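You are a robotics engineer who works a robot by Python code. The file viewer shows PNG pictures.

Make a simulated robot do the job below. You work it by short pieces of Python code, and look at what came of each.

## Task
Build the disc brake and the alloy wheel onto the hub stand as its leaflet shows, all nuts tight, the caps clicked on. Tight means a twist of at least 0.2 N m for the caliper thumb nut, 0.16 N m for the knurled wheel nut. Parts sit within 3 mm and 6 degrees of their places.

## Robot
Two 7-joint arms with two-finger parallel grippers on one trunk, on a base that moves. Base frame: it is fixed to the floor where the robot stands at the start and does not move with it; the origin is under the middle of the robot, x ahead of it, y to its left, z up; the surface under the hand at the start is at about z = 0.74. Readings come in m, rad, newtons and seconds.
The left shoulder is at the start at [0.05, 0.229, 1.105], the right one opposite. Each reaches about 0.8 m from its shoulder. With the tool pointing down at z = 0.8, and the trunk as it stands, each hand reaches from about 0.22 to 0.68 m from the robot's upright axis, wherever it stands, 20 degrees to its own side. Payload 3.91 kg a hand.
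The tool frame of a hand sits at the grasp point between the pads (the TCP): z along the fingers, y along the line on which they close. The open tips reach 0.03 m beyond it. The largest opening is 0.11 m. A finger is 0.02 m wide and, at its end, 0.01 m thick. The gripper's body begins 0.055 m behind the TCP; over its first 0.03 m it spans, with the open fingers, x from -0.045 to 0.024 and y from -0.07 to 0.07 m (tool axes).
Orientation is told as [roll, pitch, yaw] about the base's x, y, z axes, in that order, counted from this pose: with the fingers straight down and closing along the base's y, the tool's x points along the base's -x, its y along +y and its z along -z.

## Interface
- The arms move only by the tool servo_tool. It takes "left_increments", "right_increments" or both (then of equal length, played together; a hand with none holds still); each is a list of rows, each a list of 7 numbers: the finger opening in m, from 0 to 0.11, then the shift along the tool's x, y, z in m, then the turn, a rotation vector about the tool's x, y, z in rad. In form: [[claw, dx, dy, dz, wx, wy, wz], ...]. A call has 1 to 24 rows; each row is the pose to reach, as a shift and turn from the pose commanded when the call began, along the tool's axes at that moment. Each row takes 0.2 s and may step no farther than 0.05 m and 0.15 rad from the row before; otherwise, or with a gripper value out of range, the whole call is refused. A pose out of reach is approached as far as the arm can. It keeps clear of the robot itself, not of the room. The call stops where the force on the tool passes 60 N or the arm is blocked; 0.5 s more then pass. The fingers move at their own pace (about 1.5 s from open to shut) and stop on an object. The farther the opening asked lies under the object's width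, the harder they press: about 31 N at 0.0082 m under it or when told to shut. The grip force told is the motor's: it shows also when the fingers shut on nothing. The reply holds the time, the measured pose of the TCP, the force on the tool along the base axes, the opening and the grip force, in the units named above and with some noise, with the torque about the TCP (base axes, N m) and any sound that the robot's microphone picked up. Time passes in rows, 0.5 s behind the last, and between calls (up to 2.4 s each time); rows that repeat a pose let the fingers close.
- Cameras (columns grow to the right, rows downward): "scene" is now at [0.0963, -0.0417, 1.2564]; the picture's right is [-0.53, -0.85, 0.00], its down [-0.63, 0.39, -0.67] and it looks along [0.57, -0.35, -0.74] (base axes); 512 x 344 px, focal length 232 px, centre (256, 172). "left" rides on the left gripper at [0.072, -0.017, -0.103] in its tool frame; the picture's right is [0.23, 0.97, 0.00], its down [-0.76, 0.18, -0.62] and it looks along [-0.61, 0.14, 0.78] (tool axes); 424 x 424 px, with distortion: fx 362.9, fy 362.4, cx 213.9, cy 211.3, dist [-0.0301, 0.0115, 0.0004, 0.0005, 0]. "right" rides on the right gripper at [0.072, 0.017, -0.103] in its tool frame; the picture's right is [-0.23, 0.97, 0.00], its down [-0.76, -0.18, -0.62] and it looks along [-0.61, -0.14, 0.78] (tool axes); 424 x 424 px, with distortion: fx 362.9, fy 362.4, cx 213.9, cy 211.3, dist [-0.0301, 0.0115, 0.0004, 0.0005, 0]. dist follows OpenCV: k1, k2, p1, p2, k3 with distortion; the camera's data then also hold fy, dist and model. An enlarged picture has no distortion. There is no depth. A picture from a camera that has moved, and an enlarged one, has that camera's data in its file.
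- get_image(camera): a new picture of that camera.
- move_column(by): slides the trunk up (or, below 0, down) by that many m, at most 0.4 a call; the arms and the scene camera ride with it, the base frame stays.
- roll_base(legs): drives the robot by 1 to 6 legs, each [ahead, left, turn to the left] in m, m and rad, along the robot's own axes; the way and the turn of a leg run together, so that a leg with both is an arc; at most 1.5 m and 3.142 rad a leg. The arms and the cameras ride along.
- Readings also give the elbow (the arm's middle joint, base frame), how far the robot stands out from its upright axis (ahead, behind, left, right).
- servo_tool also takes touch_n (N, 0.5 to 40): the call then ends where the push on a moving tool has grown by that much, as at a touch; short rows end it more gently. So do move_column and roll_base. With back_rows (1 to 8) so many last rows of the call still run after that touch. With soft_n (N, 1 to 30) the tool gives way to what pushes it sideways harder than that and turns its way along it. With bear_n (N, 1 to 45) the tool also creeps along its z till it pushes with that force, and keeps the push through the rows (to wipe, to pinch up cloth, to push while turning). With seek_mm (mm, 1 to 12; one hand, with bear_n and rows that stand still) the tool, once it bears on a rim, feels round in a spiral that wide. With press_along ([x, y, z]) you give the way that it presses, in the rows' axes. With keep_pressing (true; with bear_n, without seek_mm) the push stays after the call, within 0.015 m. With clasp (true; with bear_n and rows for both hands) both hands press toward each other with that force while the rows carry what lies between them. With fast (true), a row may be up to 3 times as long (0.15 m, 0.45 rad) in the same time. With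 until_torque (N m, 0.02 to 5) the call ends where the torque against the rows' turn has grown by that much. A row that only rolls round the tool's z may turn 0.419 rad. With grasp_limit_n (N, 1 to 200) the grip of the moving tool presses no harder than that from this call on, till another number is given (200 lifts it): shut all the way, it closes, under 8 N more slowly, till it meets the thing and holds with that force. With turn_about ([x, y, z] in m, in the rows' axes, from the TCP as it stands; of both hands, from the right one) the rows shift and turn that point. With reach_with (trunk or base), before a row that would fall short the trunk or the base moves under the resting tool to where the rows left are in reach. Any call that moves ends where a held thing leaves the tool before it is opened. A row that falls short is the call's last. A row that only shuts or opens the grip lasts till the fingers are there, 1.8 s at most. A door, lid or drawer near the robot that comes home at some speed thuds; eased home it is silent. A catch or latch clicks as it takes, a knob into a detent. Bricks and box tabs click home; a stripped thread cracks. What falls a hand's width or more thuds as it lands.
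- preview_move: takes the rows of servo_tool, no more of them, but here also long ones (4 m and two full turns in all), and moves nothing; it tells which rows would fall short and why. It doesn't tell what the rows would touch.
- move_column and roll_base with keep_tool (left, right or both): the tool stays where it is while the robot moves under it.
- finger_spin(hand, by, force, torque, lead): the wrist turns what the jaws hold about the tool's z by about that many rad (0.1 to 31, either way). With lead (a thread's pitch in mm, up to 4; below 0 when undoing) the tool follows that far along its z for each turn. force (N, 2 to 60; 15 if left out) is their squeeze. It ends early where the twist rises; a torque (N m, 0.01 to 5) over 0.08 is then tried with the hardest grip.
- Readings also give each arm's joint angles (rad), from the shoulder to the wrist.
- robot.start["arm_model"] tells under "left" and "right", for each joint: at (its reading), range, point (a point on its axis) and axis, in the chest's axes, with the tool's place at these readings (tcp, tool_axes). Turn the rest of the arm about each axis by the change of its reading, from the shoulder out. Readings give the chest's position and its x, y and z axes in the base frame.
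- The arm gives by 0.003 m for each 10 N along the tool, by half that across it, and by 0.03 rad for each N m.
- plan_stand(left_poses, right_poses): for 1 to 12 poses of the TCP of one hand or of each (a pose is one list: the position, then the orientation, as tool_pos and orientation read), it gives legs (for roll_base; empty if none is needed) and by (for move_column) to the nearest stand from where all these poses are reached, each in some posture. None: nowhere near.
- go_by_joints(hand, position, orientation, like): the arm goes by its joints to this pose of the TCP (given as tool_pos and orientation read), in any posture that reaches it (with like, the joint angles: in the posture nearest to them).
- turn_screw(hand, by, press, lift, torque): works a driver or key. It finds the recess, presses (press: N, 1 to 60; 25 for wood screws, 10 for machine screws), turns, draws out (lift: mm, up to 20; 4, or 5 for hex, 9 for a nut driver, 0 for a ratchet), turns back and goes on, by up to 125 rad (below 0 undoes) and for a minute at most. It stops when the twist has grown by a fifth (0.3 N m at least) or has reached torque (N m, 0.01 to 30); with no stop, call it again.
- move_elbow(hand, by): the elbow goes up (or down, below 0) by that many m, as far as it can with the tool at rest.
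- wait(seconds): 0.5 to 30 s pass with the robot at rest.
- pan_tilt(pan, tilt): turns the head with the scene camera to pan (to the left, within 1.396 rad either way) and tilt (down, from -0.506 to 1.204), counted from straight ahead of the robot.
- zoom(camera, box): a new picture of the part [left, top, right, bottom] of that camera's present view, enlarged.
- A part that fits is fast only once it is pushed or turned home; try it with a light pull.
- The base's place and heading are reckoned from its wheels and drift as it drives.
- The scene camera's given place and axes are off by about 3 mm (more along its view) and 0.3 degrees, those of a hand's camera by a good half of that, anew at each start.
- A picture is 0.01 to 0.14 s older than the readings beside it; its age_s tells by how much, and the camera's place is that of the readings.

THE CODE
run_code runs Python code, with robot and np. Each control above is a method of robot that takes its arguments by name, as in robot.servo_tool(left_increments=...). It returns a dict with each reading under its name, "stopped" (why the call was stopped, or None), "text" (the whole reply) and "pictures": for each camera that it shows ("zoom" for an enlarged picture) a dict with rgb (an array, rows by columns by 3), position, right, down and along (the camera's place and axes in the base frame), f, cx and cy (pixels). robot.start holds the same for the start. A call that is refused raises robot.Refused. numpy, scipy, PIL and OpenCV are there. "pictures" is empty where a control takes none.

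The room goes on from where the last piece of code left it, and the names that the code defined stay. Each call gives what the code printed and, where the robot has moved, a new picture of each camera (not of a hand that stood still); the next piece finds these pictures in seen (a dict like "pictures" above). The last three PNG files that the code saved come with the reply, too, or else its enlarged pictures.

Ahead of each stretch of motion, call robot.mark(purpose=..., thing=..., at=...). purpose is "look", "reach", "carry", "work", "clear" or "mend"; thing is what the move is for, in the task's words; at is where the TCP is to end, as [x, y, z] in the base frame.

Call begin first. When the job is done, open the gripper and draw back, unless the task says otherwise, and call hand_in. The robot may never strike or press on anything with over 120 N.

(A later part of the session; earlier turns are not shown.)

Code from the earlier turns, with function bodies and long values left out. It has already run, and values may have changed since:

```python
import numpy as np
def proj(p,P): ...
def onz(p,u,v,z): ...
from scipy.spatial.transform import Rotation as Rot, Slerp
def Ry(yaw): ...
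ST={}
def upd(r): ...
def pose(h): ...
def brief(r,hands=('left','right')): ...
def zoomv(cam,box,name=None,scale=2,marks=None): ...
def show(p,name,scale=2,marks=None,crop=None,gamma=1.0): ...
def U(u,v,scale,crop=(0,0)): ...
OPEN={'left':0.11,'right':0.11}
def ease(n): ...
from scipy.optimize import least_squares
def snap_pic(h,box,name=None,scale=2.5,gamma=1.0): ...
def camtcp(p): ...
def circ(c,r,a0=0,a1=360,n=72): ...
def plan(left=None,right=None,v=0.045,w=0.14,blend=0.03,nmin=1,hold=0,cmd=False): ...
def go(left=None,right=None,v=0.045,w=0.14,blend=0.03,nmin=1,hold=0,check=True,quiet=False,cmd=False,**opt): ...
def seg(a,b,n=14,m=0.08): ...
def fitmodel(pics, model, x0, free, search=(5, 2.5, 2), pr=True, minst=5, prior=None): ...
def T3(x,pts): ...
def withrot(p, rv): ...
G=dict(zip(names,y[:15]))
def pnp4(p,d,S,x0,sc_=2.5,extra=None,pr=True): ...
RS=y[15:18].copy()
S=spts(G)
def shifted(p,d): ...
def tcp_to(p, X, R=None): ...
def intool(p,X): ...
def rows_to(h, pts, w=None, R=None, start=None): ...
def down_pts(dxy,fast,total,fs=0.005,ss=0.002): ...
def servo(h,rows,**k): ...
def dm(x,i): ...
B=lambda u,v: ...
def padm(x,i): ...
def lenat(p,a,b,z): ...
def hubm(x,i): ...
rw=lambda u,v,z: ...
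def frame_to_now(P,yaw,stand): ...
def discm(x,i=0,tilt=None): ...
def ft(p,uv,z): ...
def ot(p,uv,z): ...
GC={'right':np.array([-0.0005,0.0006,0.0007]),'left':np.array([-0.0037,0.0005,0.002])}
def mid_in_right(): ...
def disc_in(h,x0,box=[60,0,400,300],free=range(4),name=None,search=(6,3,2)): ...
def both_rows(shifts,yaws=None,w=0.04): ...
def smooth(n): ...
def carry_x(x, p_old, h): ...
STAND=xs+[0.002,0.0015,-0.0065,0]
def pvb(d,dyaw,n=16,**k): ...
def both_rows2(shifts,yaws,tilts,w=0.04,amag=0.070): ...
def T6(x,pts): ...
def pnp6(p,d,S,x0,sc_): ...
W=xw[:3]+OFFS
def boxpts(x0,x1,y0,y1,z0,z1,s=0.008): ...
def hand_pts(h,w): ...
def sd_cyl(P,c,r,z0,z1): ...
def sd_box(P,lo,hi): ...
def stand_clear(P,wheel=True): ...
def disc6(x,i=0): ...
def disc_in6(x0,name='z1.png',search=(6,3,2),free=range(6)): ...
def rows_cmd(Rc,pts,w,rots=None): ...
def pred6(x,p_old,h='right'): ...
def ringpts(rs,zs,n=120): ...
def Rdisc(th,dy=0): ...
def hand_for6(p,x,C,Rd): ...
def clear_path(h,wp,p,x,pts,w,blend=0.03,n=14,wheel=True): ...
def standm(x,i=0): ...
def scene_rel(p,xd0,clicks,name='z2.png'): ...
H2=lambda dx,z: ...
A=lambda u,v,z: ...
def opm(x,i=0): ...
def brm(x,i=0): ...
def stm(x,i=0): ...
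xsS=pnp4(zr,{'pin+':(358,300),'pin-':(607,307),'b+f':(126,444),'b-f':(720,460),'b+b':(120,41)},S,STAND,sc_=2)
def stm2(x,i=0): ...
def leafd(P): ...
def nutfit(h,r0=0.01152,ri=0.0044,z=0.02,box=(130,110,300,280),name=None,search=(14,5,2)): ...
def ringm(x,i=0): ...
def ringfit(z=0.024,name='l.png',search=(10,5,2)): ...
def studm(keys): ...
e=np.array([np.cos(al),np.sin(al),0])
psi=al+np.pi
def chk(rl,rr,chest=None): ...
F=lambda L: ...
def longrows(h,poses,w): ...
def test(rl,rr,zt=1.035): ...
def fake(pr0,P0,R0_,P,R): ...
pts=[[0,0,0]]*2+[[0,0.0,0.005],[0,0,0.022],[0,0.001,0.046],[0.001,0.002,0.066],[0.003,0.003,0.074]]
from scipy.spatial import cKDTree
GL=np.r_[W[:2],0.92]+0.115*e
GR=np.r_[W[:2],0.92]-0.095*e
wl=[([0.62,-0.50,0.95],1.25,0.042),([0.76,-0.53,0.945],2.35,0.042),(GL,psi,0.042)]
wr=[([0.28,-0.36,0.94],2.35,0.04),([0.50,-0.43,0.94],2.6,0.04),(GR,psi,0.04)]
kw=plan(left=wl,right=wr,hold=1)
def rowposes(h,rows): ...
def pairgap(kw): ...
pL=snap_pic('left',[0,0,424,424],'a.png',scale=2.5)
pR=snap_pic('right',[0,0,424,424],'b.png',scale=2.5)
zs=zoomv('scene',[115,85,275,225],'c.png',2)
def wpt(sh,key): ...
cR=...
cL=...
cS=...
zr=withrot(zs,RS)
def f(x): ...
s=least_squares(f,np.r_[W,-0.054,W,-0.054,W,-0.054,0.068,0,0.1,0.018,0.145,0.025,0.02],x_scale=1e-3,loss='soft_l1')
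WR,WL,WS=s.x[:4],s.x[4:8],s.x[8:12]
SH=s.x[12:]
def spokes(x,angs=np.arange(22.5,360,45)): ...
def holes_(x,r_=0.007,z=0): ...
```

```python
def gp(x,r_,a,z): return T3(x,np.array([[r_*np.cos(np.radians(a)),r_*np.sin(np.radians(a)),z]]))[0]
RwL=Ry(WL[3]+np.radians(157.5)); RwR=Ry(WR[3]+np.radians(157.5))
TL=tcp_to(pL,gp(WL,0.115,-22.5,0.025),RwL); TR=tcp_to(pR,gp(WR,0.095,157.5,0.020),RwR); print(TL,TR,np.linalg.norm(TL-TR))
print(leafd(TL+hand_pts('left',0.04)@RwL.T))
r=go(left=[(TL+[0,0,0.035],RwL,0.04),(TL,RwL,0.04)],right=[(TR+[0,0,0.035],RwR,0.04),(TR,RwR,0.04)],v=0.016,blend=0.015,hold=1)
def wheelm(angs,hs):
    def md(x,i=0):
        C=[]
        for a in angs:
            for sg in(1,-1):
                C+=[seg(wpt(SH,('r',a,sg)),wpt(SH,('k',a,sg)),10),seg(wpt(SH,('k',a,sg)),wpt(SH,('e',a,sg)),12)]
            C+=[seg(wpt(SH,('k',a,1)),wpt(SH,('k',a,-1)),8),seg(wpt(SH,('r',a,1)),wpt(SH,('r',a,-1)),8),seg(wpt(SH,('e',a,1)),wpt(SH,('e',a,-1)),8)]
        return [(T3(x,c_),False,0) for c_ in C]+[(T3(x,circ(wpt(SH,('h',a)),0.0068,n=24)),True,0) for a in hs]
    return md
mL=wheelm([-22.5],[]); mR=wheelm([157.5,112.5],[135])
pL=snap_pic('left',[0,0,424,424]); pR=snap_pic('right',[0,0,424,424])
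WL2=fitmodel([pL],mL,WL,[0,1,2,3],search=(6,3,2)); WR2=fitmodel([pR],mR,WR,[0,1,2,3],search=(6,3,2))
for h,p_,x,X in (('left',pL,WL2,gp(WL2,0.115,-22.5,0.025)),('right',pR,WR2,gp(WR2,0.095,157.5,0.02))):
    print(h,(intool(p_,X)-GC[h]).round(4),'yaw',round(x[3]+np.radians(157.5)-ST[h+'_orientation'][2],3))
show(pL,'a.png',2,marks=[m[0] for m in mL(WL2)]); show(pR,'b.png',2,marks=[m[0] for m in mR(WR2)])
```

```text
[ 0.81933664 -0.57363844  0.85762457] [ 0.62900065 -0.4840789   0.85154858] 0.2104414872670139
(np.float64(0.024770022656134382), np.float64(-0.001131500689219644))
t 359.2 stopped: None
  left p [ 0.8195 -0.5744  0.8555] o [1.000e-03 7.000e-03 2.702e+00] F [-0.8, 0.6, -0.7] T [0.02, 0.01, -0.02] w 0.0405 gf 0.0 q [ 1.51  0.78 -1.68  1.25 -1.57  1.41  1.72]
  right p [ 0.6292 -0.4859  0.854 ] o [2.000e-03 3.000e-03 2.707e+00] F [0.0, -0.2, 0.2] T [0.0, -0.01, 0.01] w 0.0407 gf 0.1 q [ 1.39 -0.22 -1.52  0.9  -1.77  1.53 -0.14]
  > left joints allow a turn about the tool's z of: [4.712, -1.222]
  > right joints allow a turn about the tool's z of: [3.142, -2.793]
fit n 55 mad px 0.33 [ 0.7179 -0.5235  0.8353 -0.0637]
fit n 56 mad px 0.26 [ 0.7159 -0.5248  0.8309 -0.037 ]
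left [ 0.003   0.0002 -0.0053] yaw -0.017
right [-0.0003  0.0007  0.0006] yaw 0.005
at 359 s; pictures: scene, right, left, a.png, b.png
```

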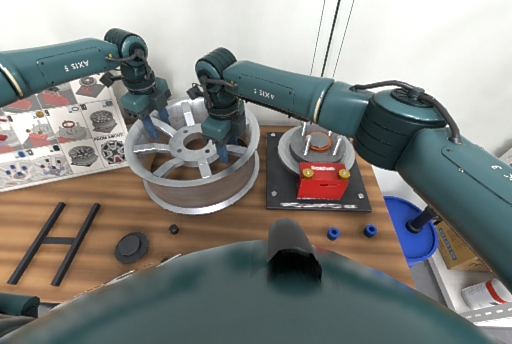

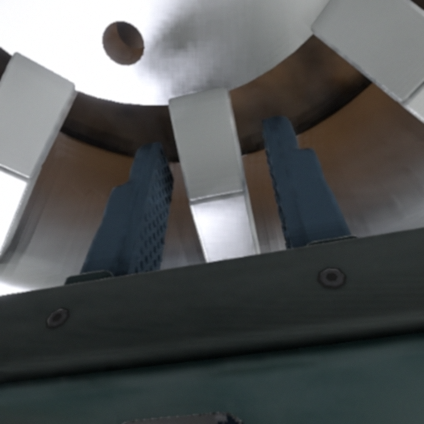

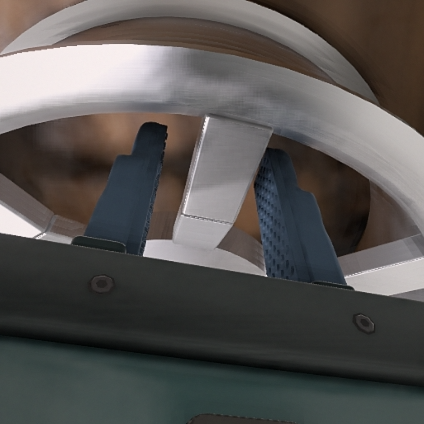

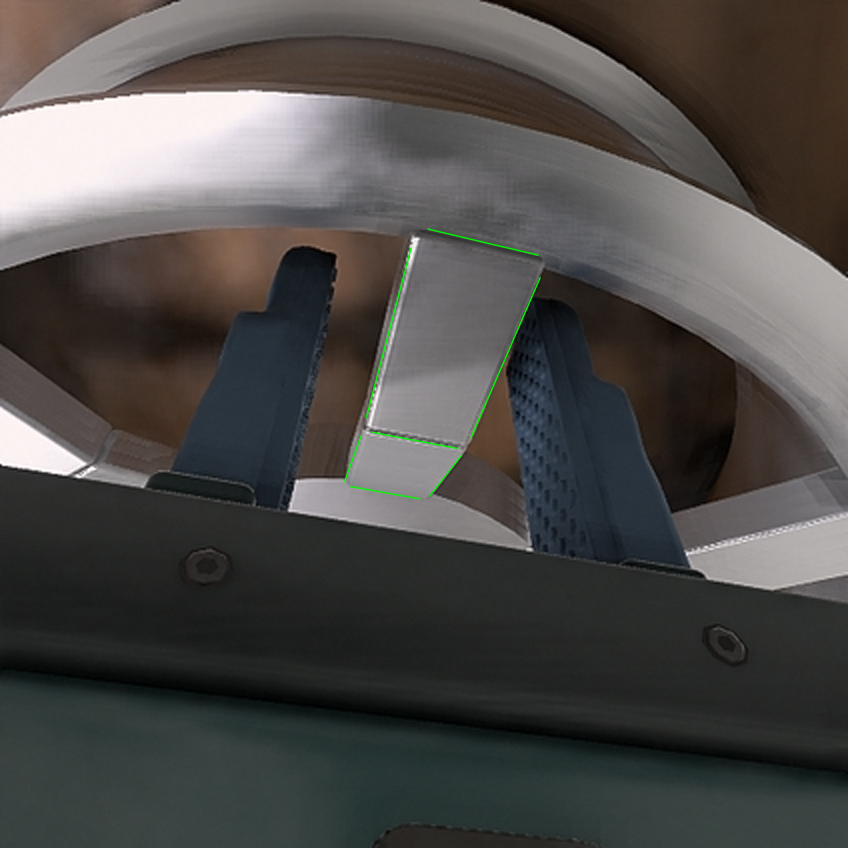

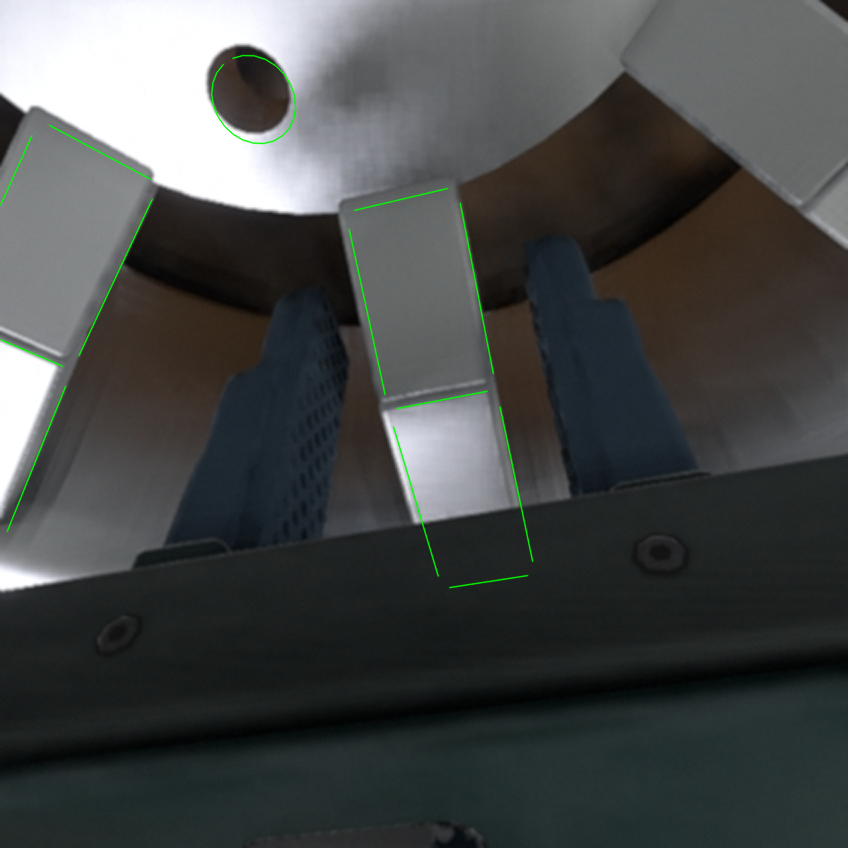

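```python
cR2={('h',135):(249,89),('r',157.5,-1):(339,204),('r',157.5,1):(456,179),('k',157.5,-1):(382,405),('k',157.5,1):(493,378),('r',112.5,-1):(33,106),('r',112.5,1):(154,173),('k',112.5,1):(66,362),('r',202.5,-1):(620,63),('k',202.5,-1):(801,208)}
SW={k:wpt(SH,k) for k in cR2}
WR2=pnp4(pR,cR2,SW,WR,sc_=2)
WL2=fitmodel([pL],mL,np.r_[WL2[:2],0.8315,WL[3]],[0,1],search=(8,4,2))
for h,p_,x,X in (('left',pL,WL2,gp(WL2,0.115,-22.5,0.013)),('right',pR,WR2,gp(WR2,0.095,157.5,0.008))):
    print(h,(intool(p_,X)-GC[h]).round(4),'yaw',round(x[3]+np.radians(157.5)-ST[h+'_orientation'][2],3))
show(pL,'a.png',2,marks=[m[0] for m in mL(WL2)]); show(pR,'b.png',2,marks=[m[0] for m in mR(WR2)])
```

```text
[ 0.7169 -0.5255  0.83   -0.0473] rms 0.98
fit n 55 mad px 0.51 [ 0.7143 -0.5241  0.8315 -0.0506]
left [-0.0001  0.0008  0.0105] yaw -0.004
right [ 0.0008 -0.0001  0.0136] yaw -0.005
at 359 s; pictures: a.png, b.png
```

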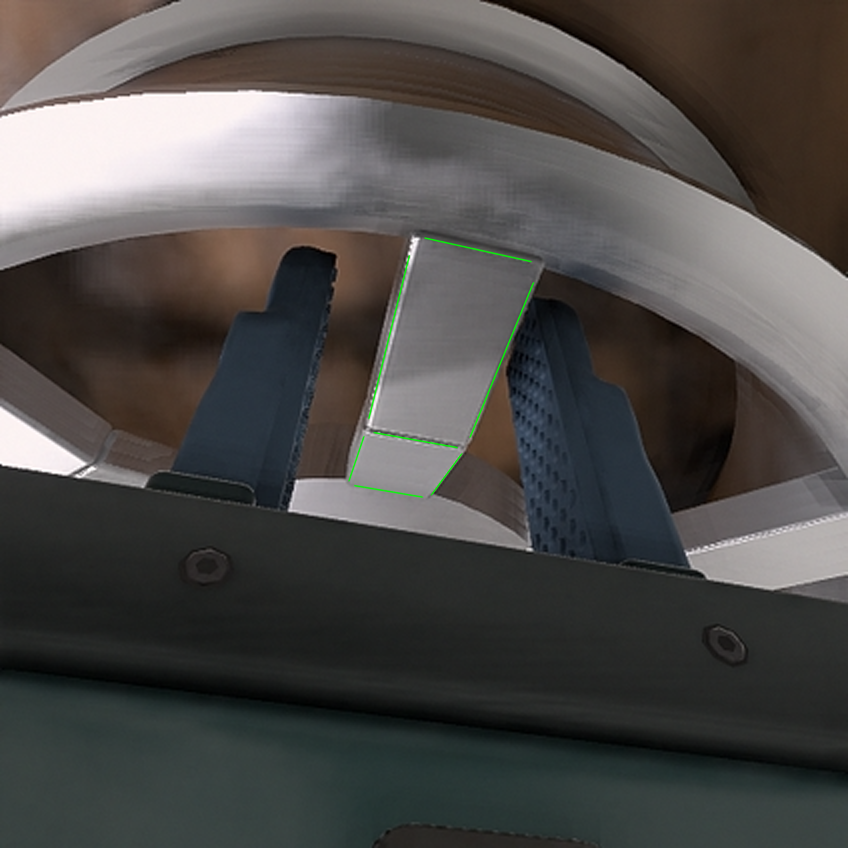

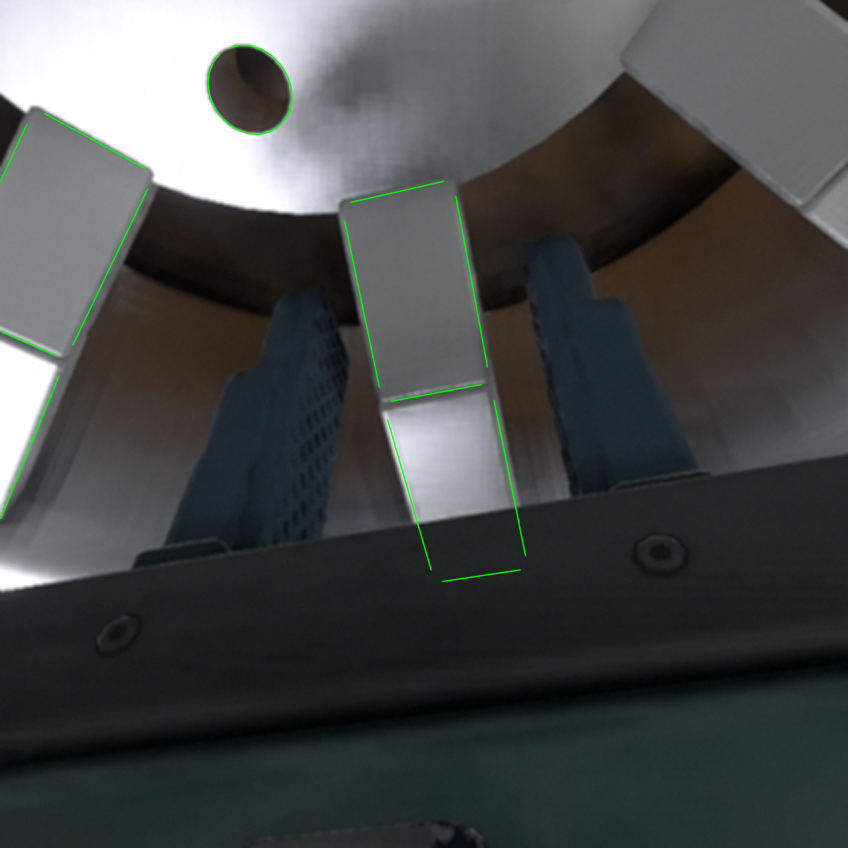

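```python
RcL=pose('left')[1]; RcR=pose('right')[1]
r=upd(robot.servo_tool(left_increments=[[0,0,0.0005,0,0,0,0]]*5,right_increments=[[0,0,0,0,0,0,0]]*5)); OPEN['left']=OPEN['right']=0.0; brief(r)
assert r['left_grip_width']>0.016 and r['right_grip_width']>0.016
GL0,GR0=pose('left')[0],pose('right')[0]
pL0=snap_pic('left',[0,0,424,424]); pR0=snap_pic('right',[0,0,424,424])
def two(ptsL,ptsR=None,rotL=None,rotR=None,**k):
    ptsR=ptsL if ptsR is None else ptsR
    kw=dict(left_increments=rows_cmd(RcL,ptsL,0.0,rotL),right_increments=rows_cmd(RcR,ptsR,0.0,rotR))
    t=robot.preview_move(**kw)['text']; assert 'every row is in reach' in t,t
    r=upd(robot.servo_tool(**kw,**k)); brief(r)
    print('moved L',(pose('left')[0]-GL0).round(4),'R',(pose('right')[0]-GR0).round(4)); return r
robot.mark(purpose="carry",thing="alloy wheel",at=[0.505,-0.565,0.875])
r=two([[0,0,z] for z in (0.002,0.006,0.012,0.019,0.025,0.028,0.028)])
pL=snap_pic('left',[0,0,424,424],'a.png',2); pR=snap_pic('right',[0,0,424,424],'b.png',2)
zs=zoomv('scene',[115,65,275,225],'c.png',2)
```

```text
t 360.7 stopped: None
  left p [ 0.8199 -0.5754  0.8568] o [2.000e-03 1.100e-02 2.701e+00] F [-1.2, -0.5, 0.9] T [-0.03, 0.02, 0.01] w 0.0221 gf 30.7 q [ 1.51  0.78 -1.68  1.24 -1.57  1.41  1.71]
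  right p [ 0.6294 -0.4856  0.8539] o [0.003 0.003 2.703] F [0.7, 0.5, -0.4] T [0.01, -0.01, -0.08] w 0.022 gf 31.3 q [ 1.39 -0.22 -1.52  0.9  -1.77  1.53 -0.13]
  > left joints allow a turn about the tool's z of: [4.712, -1.222]
  > right joints allow a turn about the tool's z of: [3.142, -2.793]
t 362.5 stopped: None
  left p [ 0.8199 -0.5746  0.8822] o [-0.005  0.008  2.707] F [-1.6, -0.5, -15.8] T [0.05, -0.02, 0.18] w 0.0221 gf 31.1 q [ 1.56  0.79 -1.67  1.26 -1.56  1.47  1.73]
  right p [ 0.6292 -0.4855  0.8784] o [-2.00e-03  0.00e+00  2.71e+00] F [2.2, 1.4, -17.5] T [-0.07, -0.07, 0.02] w 0.022 gf 31.0 q [ 1.44 -0.21 -1.49  0.93 -1.74  1.58 -0.13]
  > left joints allow a turn about the tool's z of: [4.712, -1.222]
  > right joints allow a turn about the tool's z of: [3.142, -2.793]
moved L [0.     0.0008 0.0254] R [-0.0002  0.0001  0.0245]
at 363 s; pictures: scene, right, left, a.png, b.png, c.png
```

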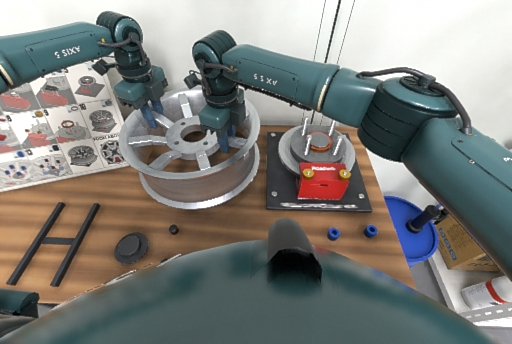

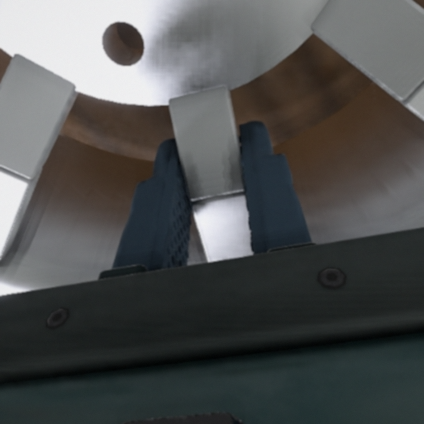

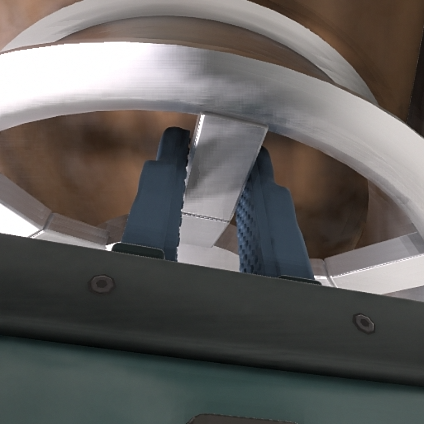

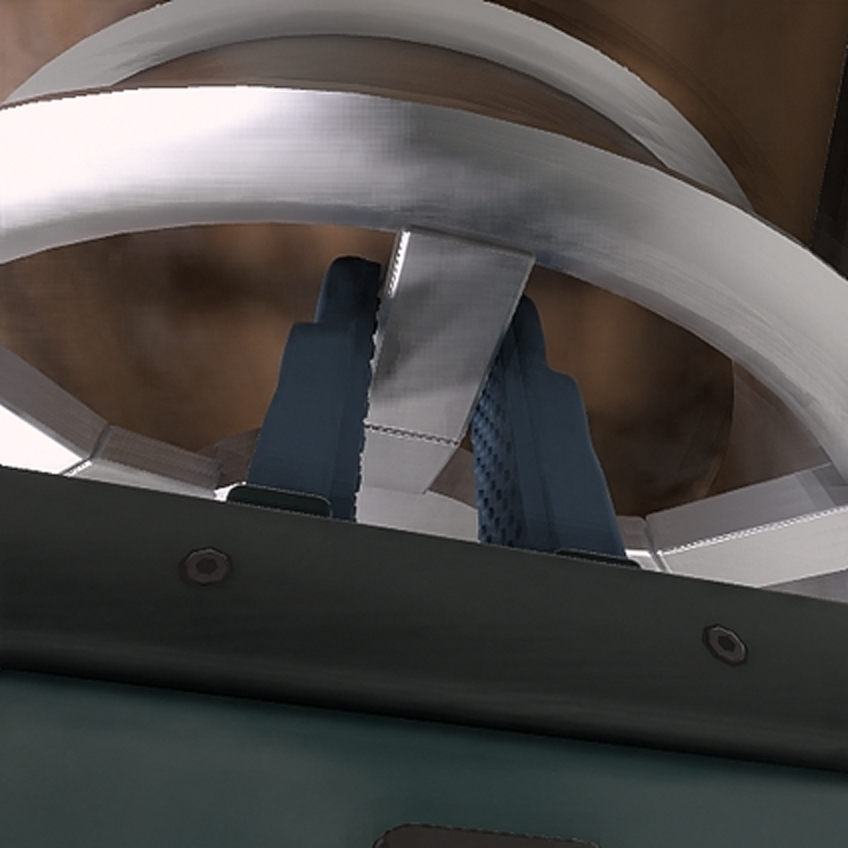

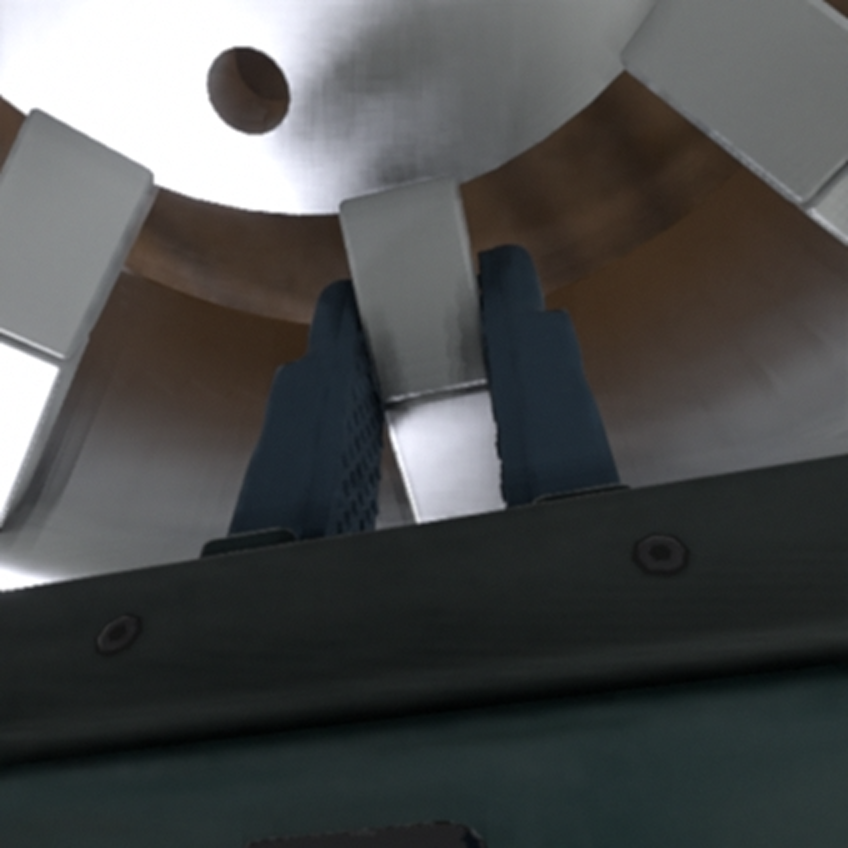

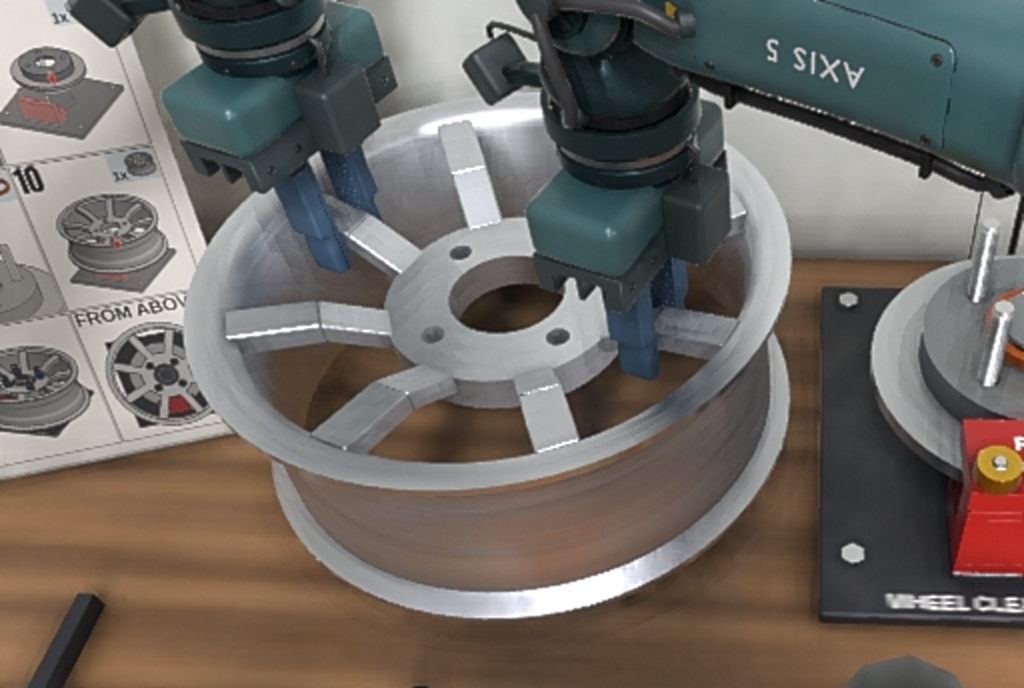

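```python
def path_pts(wps,v,blend=0.03,hold=1):
    P=[np.zeros(3)]+[np.array(w,float) for w in wps]; out=[P[0]]
    for a,b in zip(P[:-1],P[1:]):
        n=max(2,int(np.linalg.norm(b-a)/0.0005)); out+=[a+(b-a)*t for t in np.arange(1,n+1)/n]
    Ps=np.array(out); k=int(blend/0.0005); Q=Ps.copy()
    for i in range(len(Ps)):
        m=min(k,i,len(Ps)-1-i); Q[i]=Ps[i-m:i+m+1].mean(0)
    C=np.r_[0,np.cumsum(np.linalg.norm(np.diff(Q,axis=0),axis=1))]; n=1
    while ease(n)[1]*v<C[-1]: n+=1
    pts=[np.array([np.interp(t*C[-1],C,Q[:,j]) for j in range(3)]) for t in ease(n)[0]]
    return pts+[pts[-1]]*hold
pts=path_pts([(0,0.008,0.08),(-0.045,0.02,0.148),(-0.3146,0.015,0.148),(-0.3146,0.011,0.10)],0.026)
print(len(pts)); print(np.round(pts,3).tolist())
r=two(pts)
pL=snap_pic('left',[0,0,424,424],'a.png',2); pR=snap_pic('right',[0,0,424,424],'b.png',2)
zs=zoomv('scene',[235,45,415,225],'c.png',2)
```

```text
21
[[0.0, 0.001, 0.012], [0.0, 0.004, 0.037], [-0.001, 0.006, 0.062], [-0.007, 0.009, 0.086], [-0.018, 0.013, 0.107], [-0.032, 0.016, 0.128], [-0.051, 0.019, 0.143], [-0.075, 0.019, 0.148], [-0.1, 0.019, 0.148], [-0.125, 0.019, 0.148], [-0.15, 0.018, 0.148], [-0.175, 0.018, 0.148], [-0.2, 0.017, 0.148], [-0.225, 0.017, 0.148], [-0.249, 0.016, 0.148], [-0.274, 0.016, 0.148], [-0.299, 0.015, 0.146], [-0.314, 0.013, 0.127], [-0.315, 0.012, 0.109], [-0.315, 0.011, 0.1], [-0.315, 0.011, 0.1]]
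t 367.2 stopped: None
  left p [ 0.5037 -0.5656  0.9838] o [-1.00e-03  1.10e-02  2.71e+00] F [-0.6, -0.7, -17.3] T [-0.04, -0.06, 0.26] w 0.0221 gf 31.2 q [ 1.7  -0.03 -1.59  0.74 -1.48  1.65  2.03]
  right p [ 0.3125 -0.4766  0.9793] o [-2.00e-03  2.00e-03  2.71e+00] F [1.0, 1.7, -18.1] T [-0.07, -0.1, 0.05] w 0.022 gf 31.1 q [ 1.61  0.65 -1.43  1.49 -1.55  1.73 -0.42]
  > left joints allow a turn about the tool's z of: [4.887, -0.873]
  > right joints allow a turn about the tool's z of: [3.316, -2.443]
moved L [-0.3162  0.0098  0.127 ] R [-0.3169  0.009   0.1254]
at 367 s; pictures: scene, right, left, a.png, b.png, c.png
```

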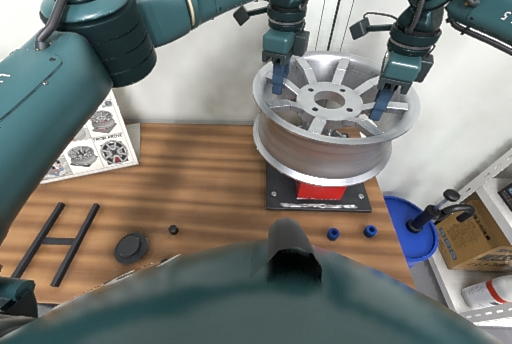

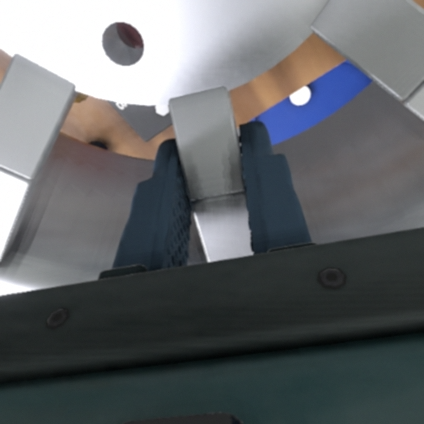

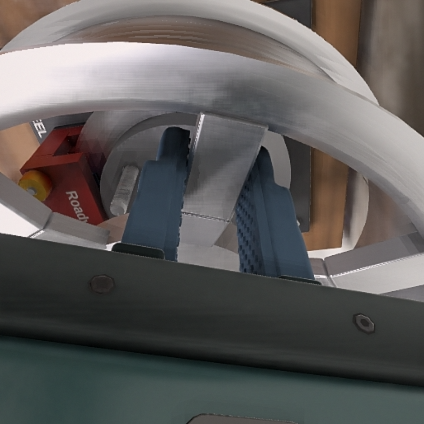

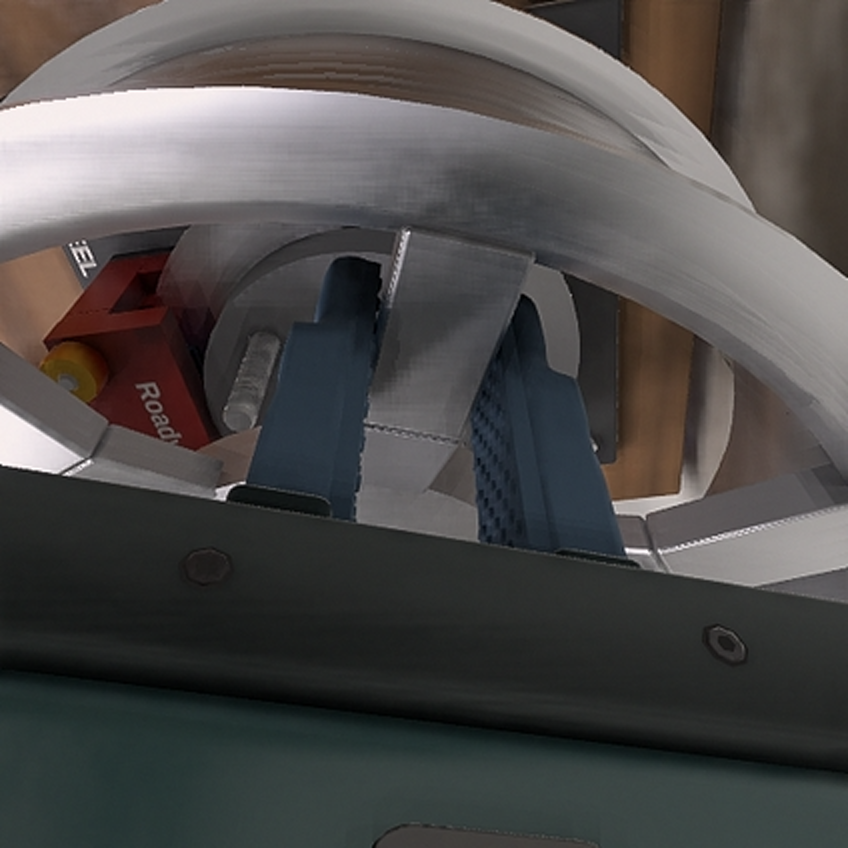

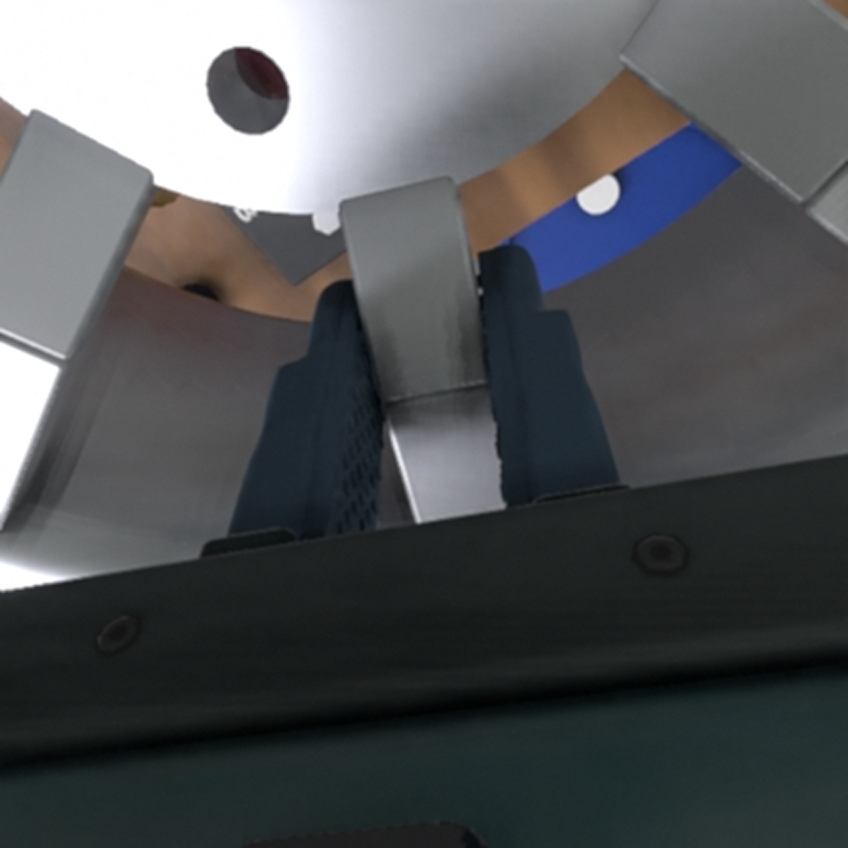

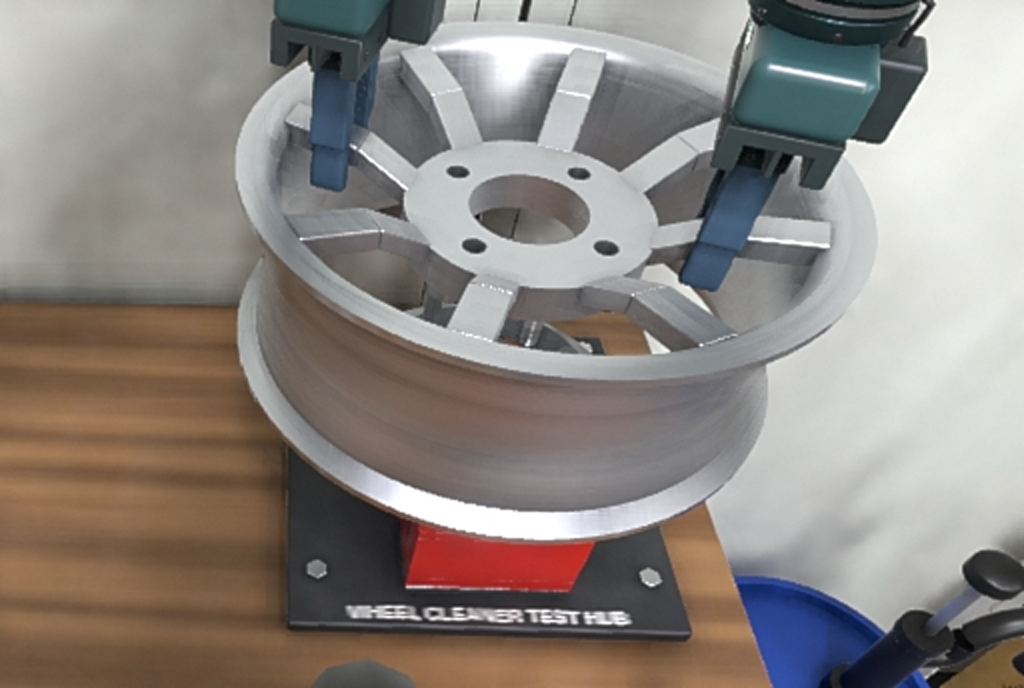

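```python
def wfull(x,i=0):
    C=[(circ([0,0,0],x[6],n=60),True),(circ([0,0,0],0.07,n=90),True)]+[(circ(wpt(SH,('h',a)),0.0068,n=24),True) for a in(45,135,225,315)]+[(circ([0,0,x[8]],x[7],n=160),True)]
    for a in (22.5,67.5,112.5,157.5,202.5,247.5,292.5,337.5):
        C+=[(seg(wpt(SH,('k',a,sg)),wpt(SH,('e',a,sg)),8),False) for sg in(1,-1)]
    return [(T6(x[:6],c_),cl,0) for c_,cl in C]
zr=withrot(zs,RS)
SWh={k:wpt(SH,k) for k in [('h',a) for a in(45,135,225,315)]}
x4=pnp4(zr,{('h',45):(474,246),('h',135):(605,248),('h',315):(457,172),('h',225):(579,174)},SWh,[0.4,-0.515,0.963,-0.05],sc_=2)
xsn=pnp4(zr,{'b+f':(316,568),'b-f':(651,577)},S,xsS,sc_=2,extra=lambda x:[(x[3]+0.0564)*300,(x[2]-0.7653)*300])
print('hub',T3(xsn,np.array([[0,-G['D'],0]])))
```

```text
[ 0.3987 -0.5187  0.9624 -0.0486] rms 0.23
[ 0.4052 -0.4019  0.7661 -0.0565] rms 0.15
hub [[ 0.39873592 -0.51537448  0.76607114]]
at 367 s; pictures: none, as the robot has not moved
```

```python
xw=fitmodel([zr],wfull,np.r_[x4[:3],0,0,x4[3],0.0335,0.164,0.03],range(9),search=(3,2,1.5))
show(zr,'c.png',2,marks=[m[0] for m in wfull(xw)])
# right camera: wheel and the plate corner and bolt
cR3={('h',135):(248,90),('r',157.5,-1):(339,204),('r',157.5,1):(456,178),('k',157.5,-1):(383,404),('k',157.5,1):(493,379),('r',112.5,-1):(33,109),('r',112.5,1):(154,174),('k',112.5,1):(66,364),('r',202.5,-1):(620,60),('k',202.5,-1):(802,206)}
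WR3=pnp4(pR,cR3,SW,[0.40,-0.515,0.956,-0.05],sc_=2)
xsR=pnp4(pR,{'b-f':(329,222),'c-f':(297,283)},S,STAND,sc_=2,extra=lambda x:[(x[3]+0.053)*1000,(x[2]-0.7575)*1000])
print('right cam: hub - wheel',T3(xsR,np.array([[0,-G['D'],0.1243]]))[0]-WR3[:3])
WL3=fitmodel([pL],mL,np.r_[camtcp(pL)+pL['R']@intool(pL0,WL2[:3]),-0.045],[0,1],search=(8,4,2))
xsL=pnp4(pL,{'pin+':(66,384),'st++':(239,418)},S,STAND,sc_=2,extra=lambda x:[(x[3]+0.053)*300,(x[2]-0.759)*1000])
print('left cam: hub - wheel',T3(xsL,np.array([[0,-G['D'],0.1243]]))[0]-WL3[:3])
```

```text
fit n 466 mad px 0.24 [ 0.3989 -0.518   0.9634 -0.0052 -0.0063 -0.042   0.0333  0.1648  0.0285]
[ 0.4025 -0.5173  0.9563 -0.0396] rms 0.84
[ 0.4064 -0.4026  0.7574 -0.053 ] rms 0.56
right cam: hub - wheel [-0.00207005  0.00118024 -0.07452394]
fit n 48 mad px 0.50 [ 0.3986 -0.5146  0.9576 -0.045 ]
[ 0.4059 -0.4     0.7589 -0.0524] rms 0.39
left cam: hub - wheel [ 0.00138858  0.0010458  -0.07430436]
at 367 s; pictures: c.png
```

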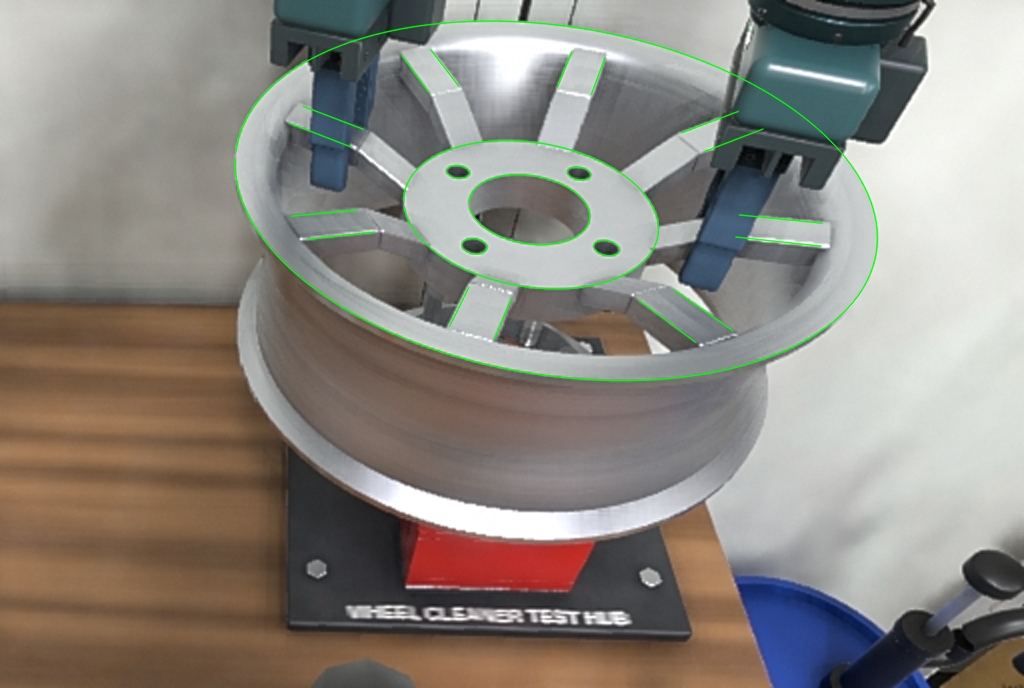

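```python
def wheel_move(dxy,dyaw,zs_,dtilt=0,**k):
    nrm=np.array([-e[1],e[0],0]); L=[];R_=[];rot=[]
    for i,z in enumerate(zs_):
        f_=min(1,(i+1)/2); d=np.array([dxy[0]*f_,dxy[1]*f_,-z])
        L.append(d+f_*(dyaw*0.115*nrm-[0,0,dtilt*0.115])); R_.append(d-f_*(dyaw*0.095*nrm-[0,0,dtilt*0.095])); rot.append([0,0,dyaw*f_])
    return two(L,R_,rot,rot,**k)
r=wheel_move((0,0.0016),-0.012,[0.003,0.008,0.013,0.018,0.023,0.028,0.033,0.038,0.043,0.047,0.050],dtilt=0.005,touch_n=6)
pL=snap_pic('left',[0,0,424,424],'a.png',2); pR=snap_pic('right',[0,0,424,424]); pRz=snap_pic('right',[85,5,165,85],'b.png',2,gamma=0.6)
zs=zoomv('scene',[235,55,415,225],'c.png',2)
```

```text
t 370.5 stopped: None
  left p [ 0.5046 -0.5626  0.9351] o [-0.003  0.003  2.691] F [1.2, 1.6, -15.5] T [0.09, 0.15, -0.01] w 0.0221 gf 32.0 q [ 1.62 -0.01 -1.62  0.79 -1.5   1.57  2.04]
  right p [ 0.3162 -0.4709  0.9326] o [-4.000e-03  1.000e-03  2.691e+00] F [-1.0, -0.7, -20.2] T [-0.01, 0.01, -0.19] w 0.022 gf 30.9 q [ 1.53  0.68 -1.46  1.54 -1.61  1.65 -0.38]
  > left joints allow a turn about the tool's z of: [4.887, -0.873]
  > right joints allow a turn about the tool's z of: [3.316, -2.618]
moved L [-0.3153  0.0128  0.0783] R [-0.3132  0.0147  0.0787]
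at 370 s; pictures: scene, right, left, a.png, b.png, c.png
```

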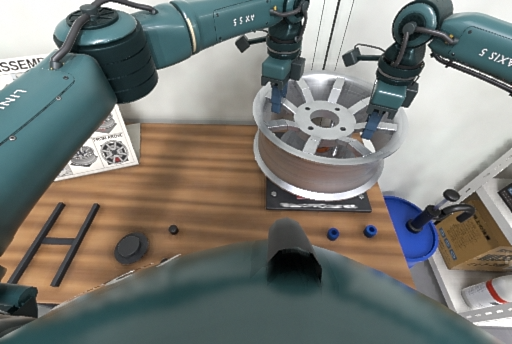

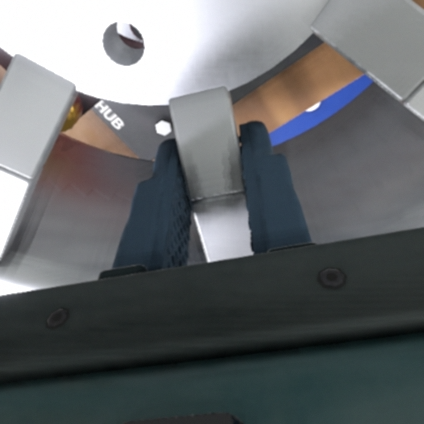

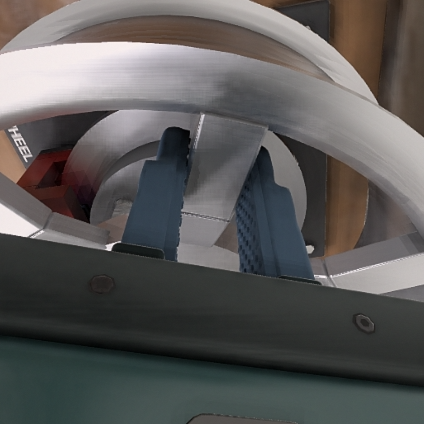

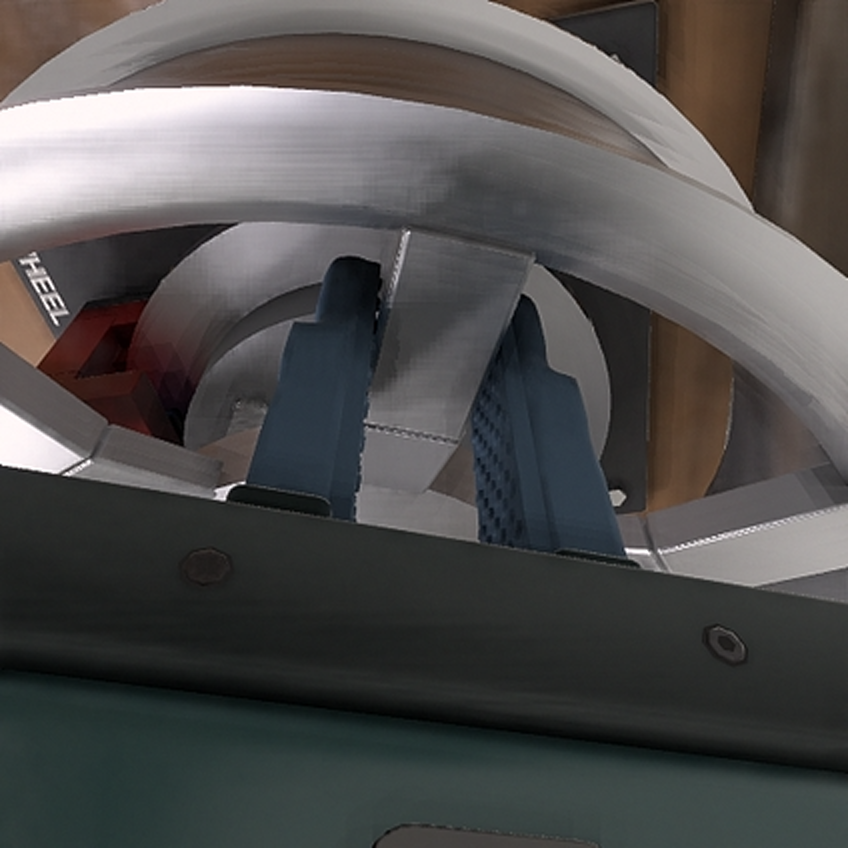

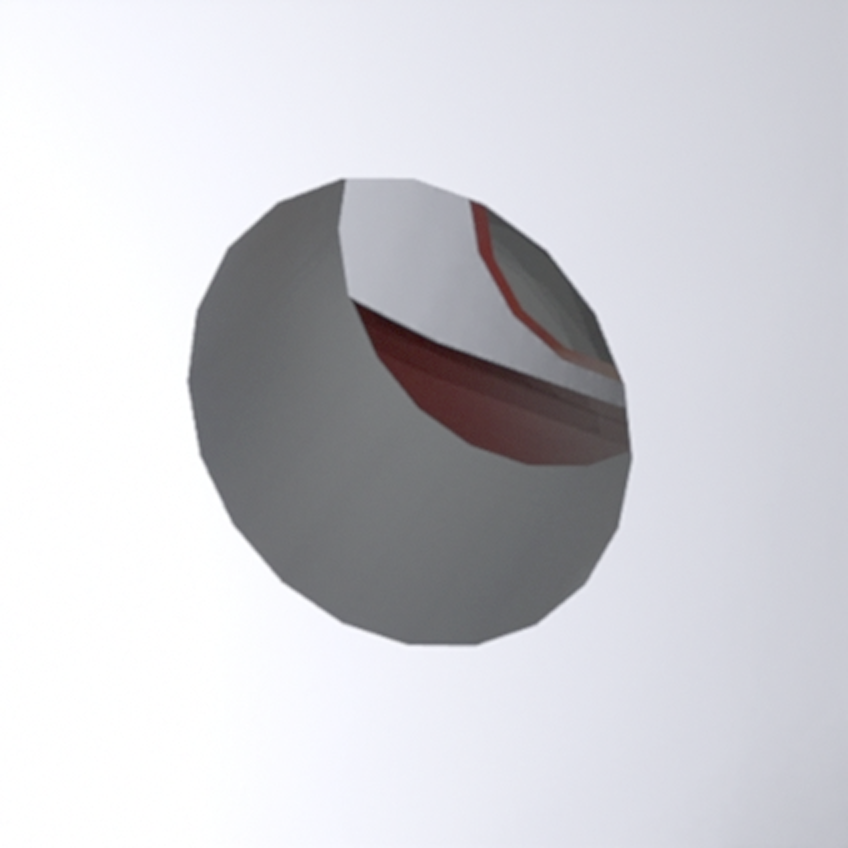

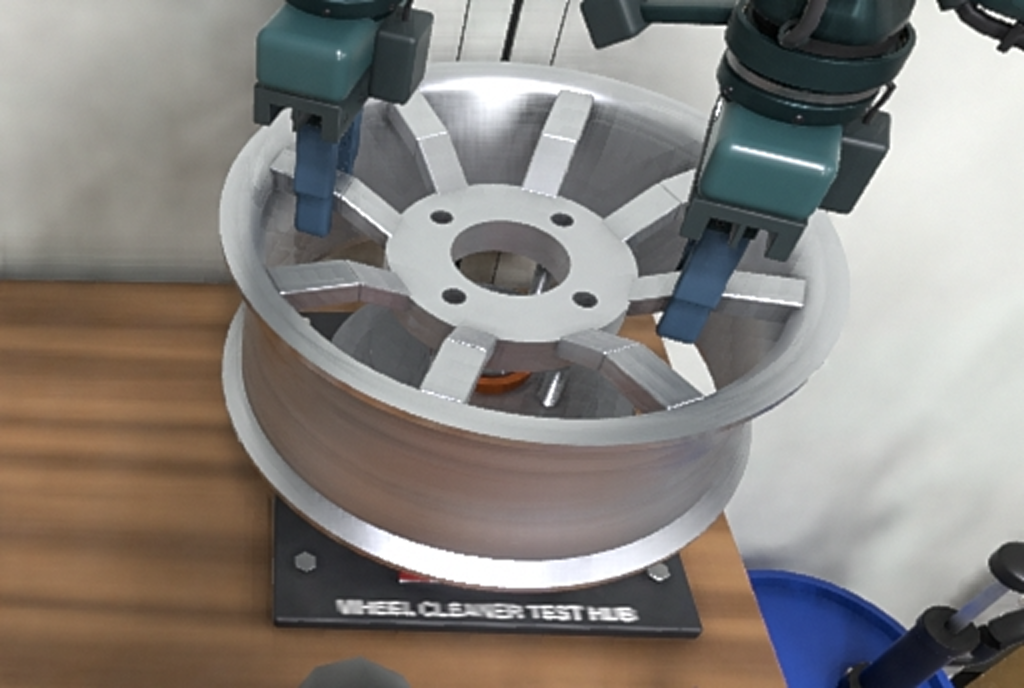

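```python
def circ_from(p,pts,z,r_=None,sc_=2,c0=None):
    Q=np.array([onz(p,*U(*uv,sc_),z) for uv in pts])[:,:2]
    s=least_squares(lambda x:np.linalg.norm(Q-x[:2],axis=1)-(r_ or x[2]),np.r_[c0 if c0 is not None else Q.mean(0),0.006],x_scale=1e-3)
    return s.x[:2],(r_ or s.x[2]),np.abs(s.fun).max()
WR4=pnp4(pR,cR3,SW,[0.40,-0.515,0.91,-0.05],sc_=2); zt=WR4[2]
ht,rt,_=circ_from(pRz,[(345,179),(413,179),(487,204),(549,253),(597,317),(624,384),(632,456),(618,526),(584,586),(537,623),(478,645),(410,644),(343,623),(281,580),(233,522),(200,454),(188,380),(197,310),(228,248),(279,202)],zt); print('hole top',ht,rt)
for dz in (0.019,0.02,0.021): print('hole bottom',dz,circ_from(pRz,[(338,232),(350,298),(378,357),(420,408),(472,445),(530,464),(588,465)],zt-dz,c0=ht))
for zs_ in (0.8805,0.882,0.8835):
    c_,_,er=circ_from(pRz,[(487,205),(495,255),(522,305),(562,345),(612,365)],zs_,0.005,c0=ht+[0.002,-0.002]); print(zs_,'stud - hole',(c_-ht).round(4),round(er,5))
zr=withrot(zs,RS)
x4=pnp4(zr,{('h',45):(454,296),('h',135):(585,299),('h',315):(441,217),('h',225):(562,219)},SWh,[0.4,-0.515,0.915,-0.05],sc_=2)
xw=fitmodel([zr],wfull,np.r_[x4[:3],0,0,x4[3],xw[6:]],range(6),search=(3,2,1.5))
xsn=pnp4(zr,{'b+f':(305,561),'b-f':(658,571)},S,xsS,sc_=2,extra=lambda x:[(x[3]+0.0564)*300,(x[2]-0.7653)*300])
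print('scene: hub - wheel',T3(xsn,np.array([[0,-G['D'],0.1243]]))[0]-xw[:3])
```

```text
[ 0.4021 -0.5128  0.909  -0.0566] rms 0.85
hole top [ 0.36857289 -0.47559725] 0.006845001977418173
hole bottom 0.019 (array([ 0.36863341, -0.4765371 ]), np.float64(0.006843803823112885), np.float64(1.604294134509906e-05))
hole bottom 0.02 (array([ 0.36859894, -0.47625069]), np.float64(0.006891307678433951), np.float64(1.6154348821165523e-05))
hole bottom 0.021 (array([ 0.36856446, -0.47596428]), np.float64(0.006938811318462016), np.float64(1.626572085422235e-05))
0.8805 stud - hole [-0.0014 -0.0016] 3e-05
0.882 stud - hole [-0.0014 -0.0021] 3e-05
0.8835 stud - hole [-0.0013 -0.0025] 4e-05
[ 0.3997 -0.5132  0.9168 -0.0602] rms 0.07
fit n 458 mad px 0.25 [ 3.995e-01 -5.139e-01  9.162e-01 -8.000e-04  6.000e-04 -6.090e-02
  3.330e-02  1.648e-01  2.850e-02]
[ 0.4051 -0.4023  0.7652 -0.0566] rms 0.07
scene: hub - wheel [-0.0007893  -0.00193568 -0.02668393]
at 370 s; pictures: none, as the robot has not moved
```

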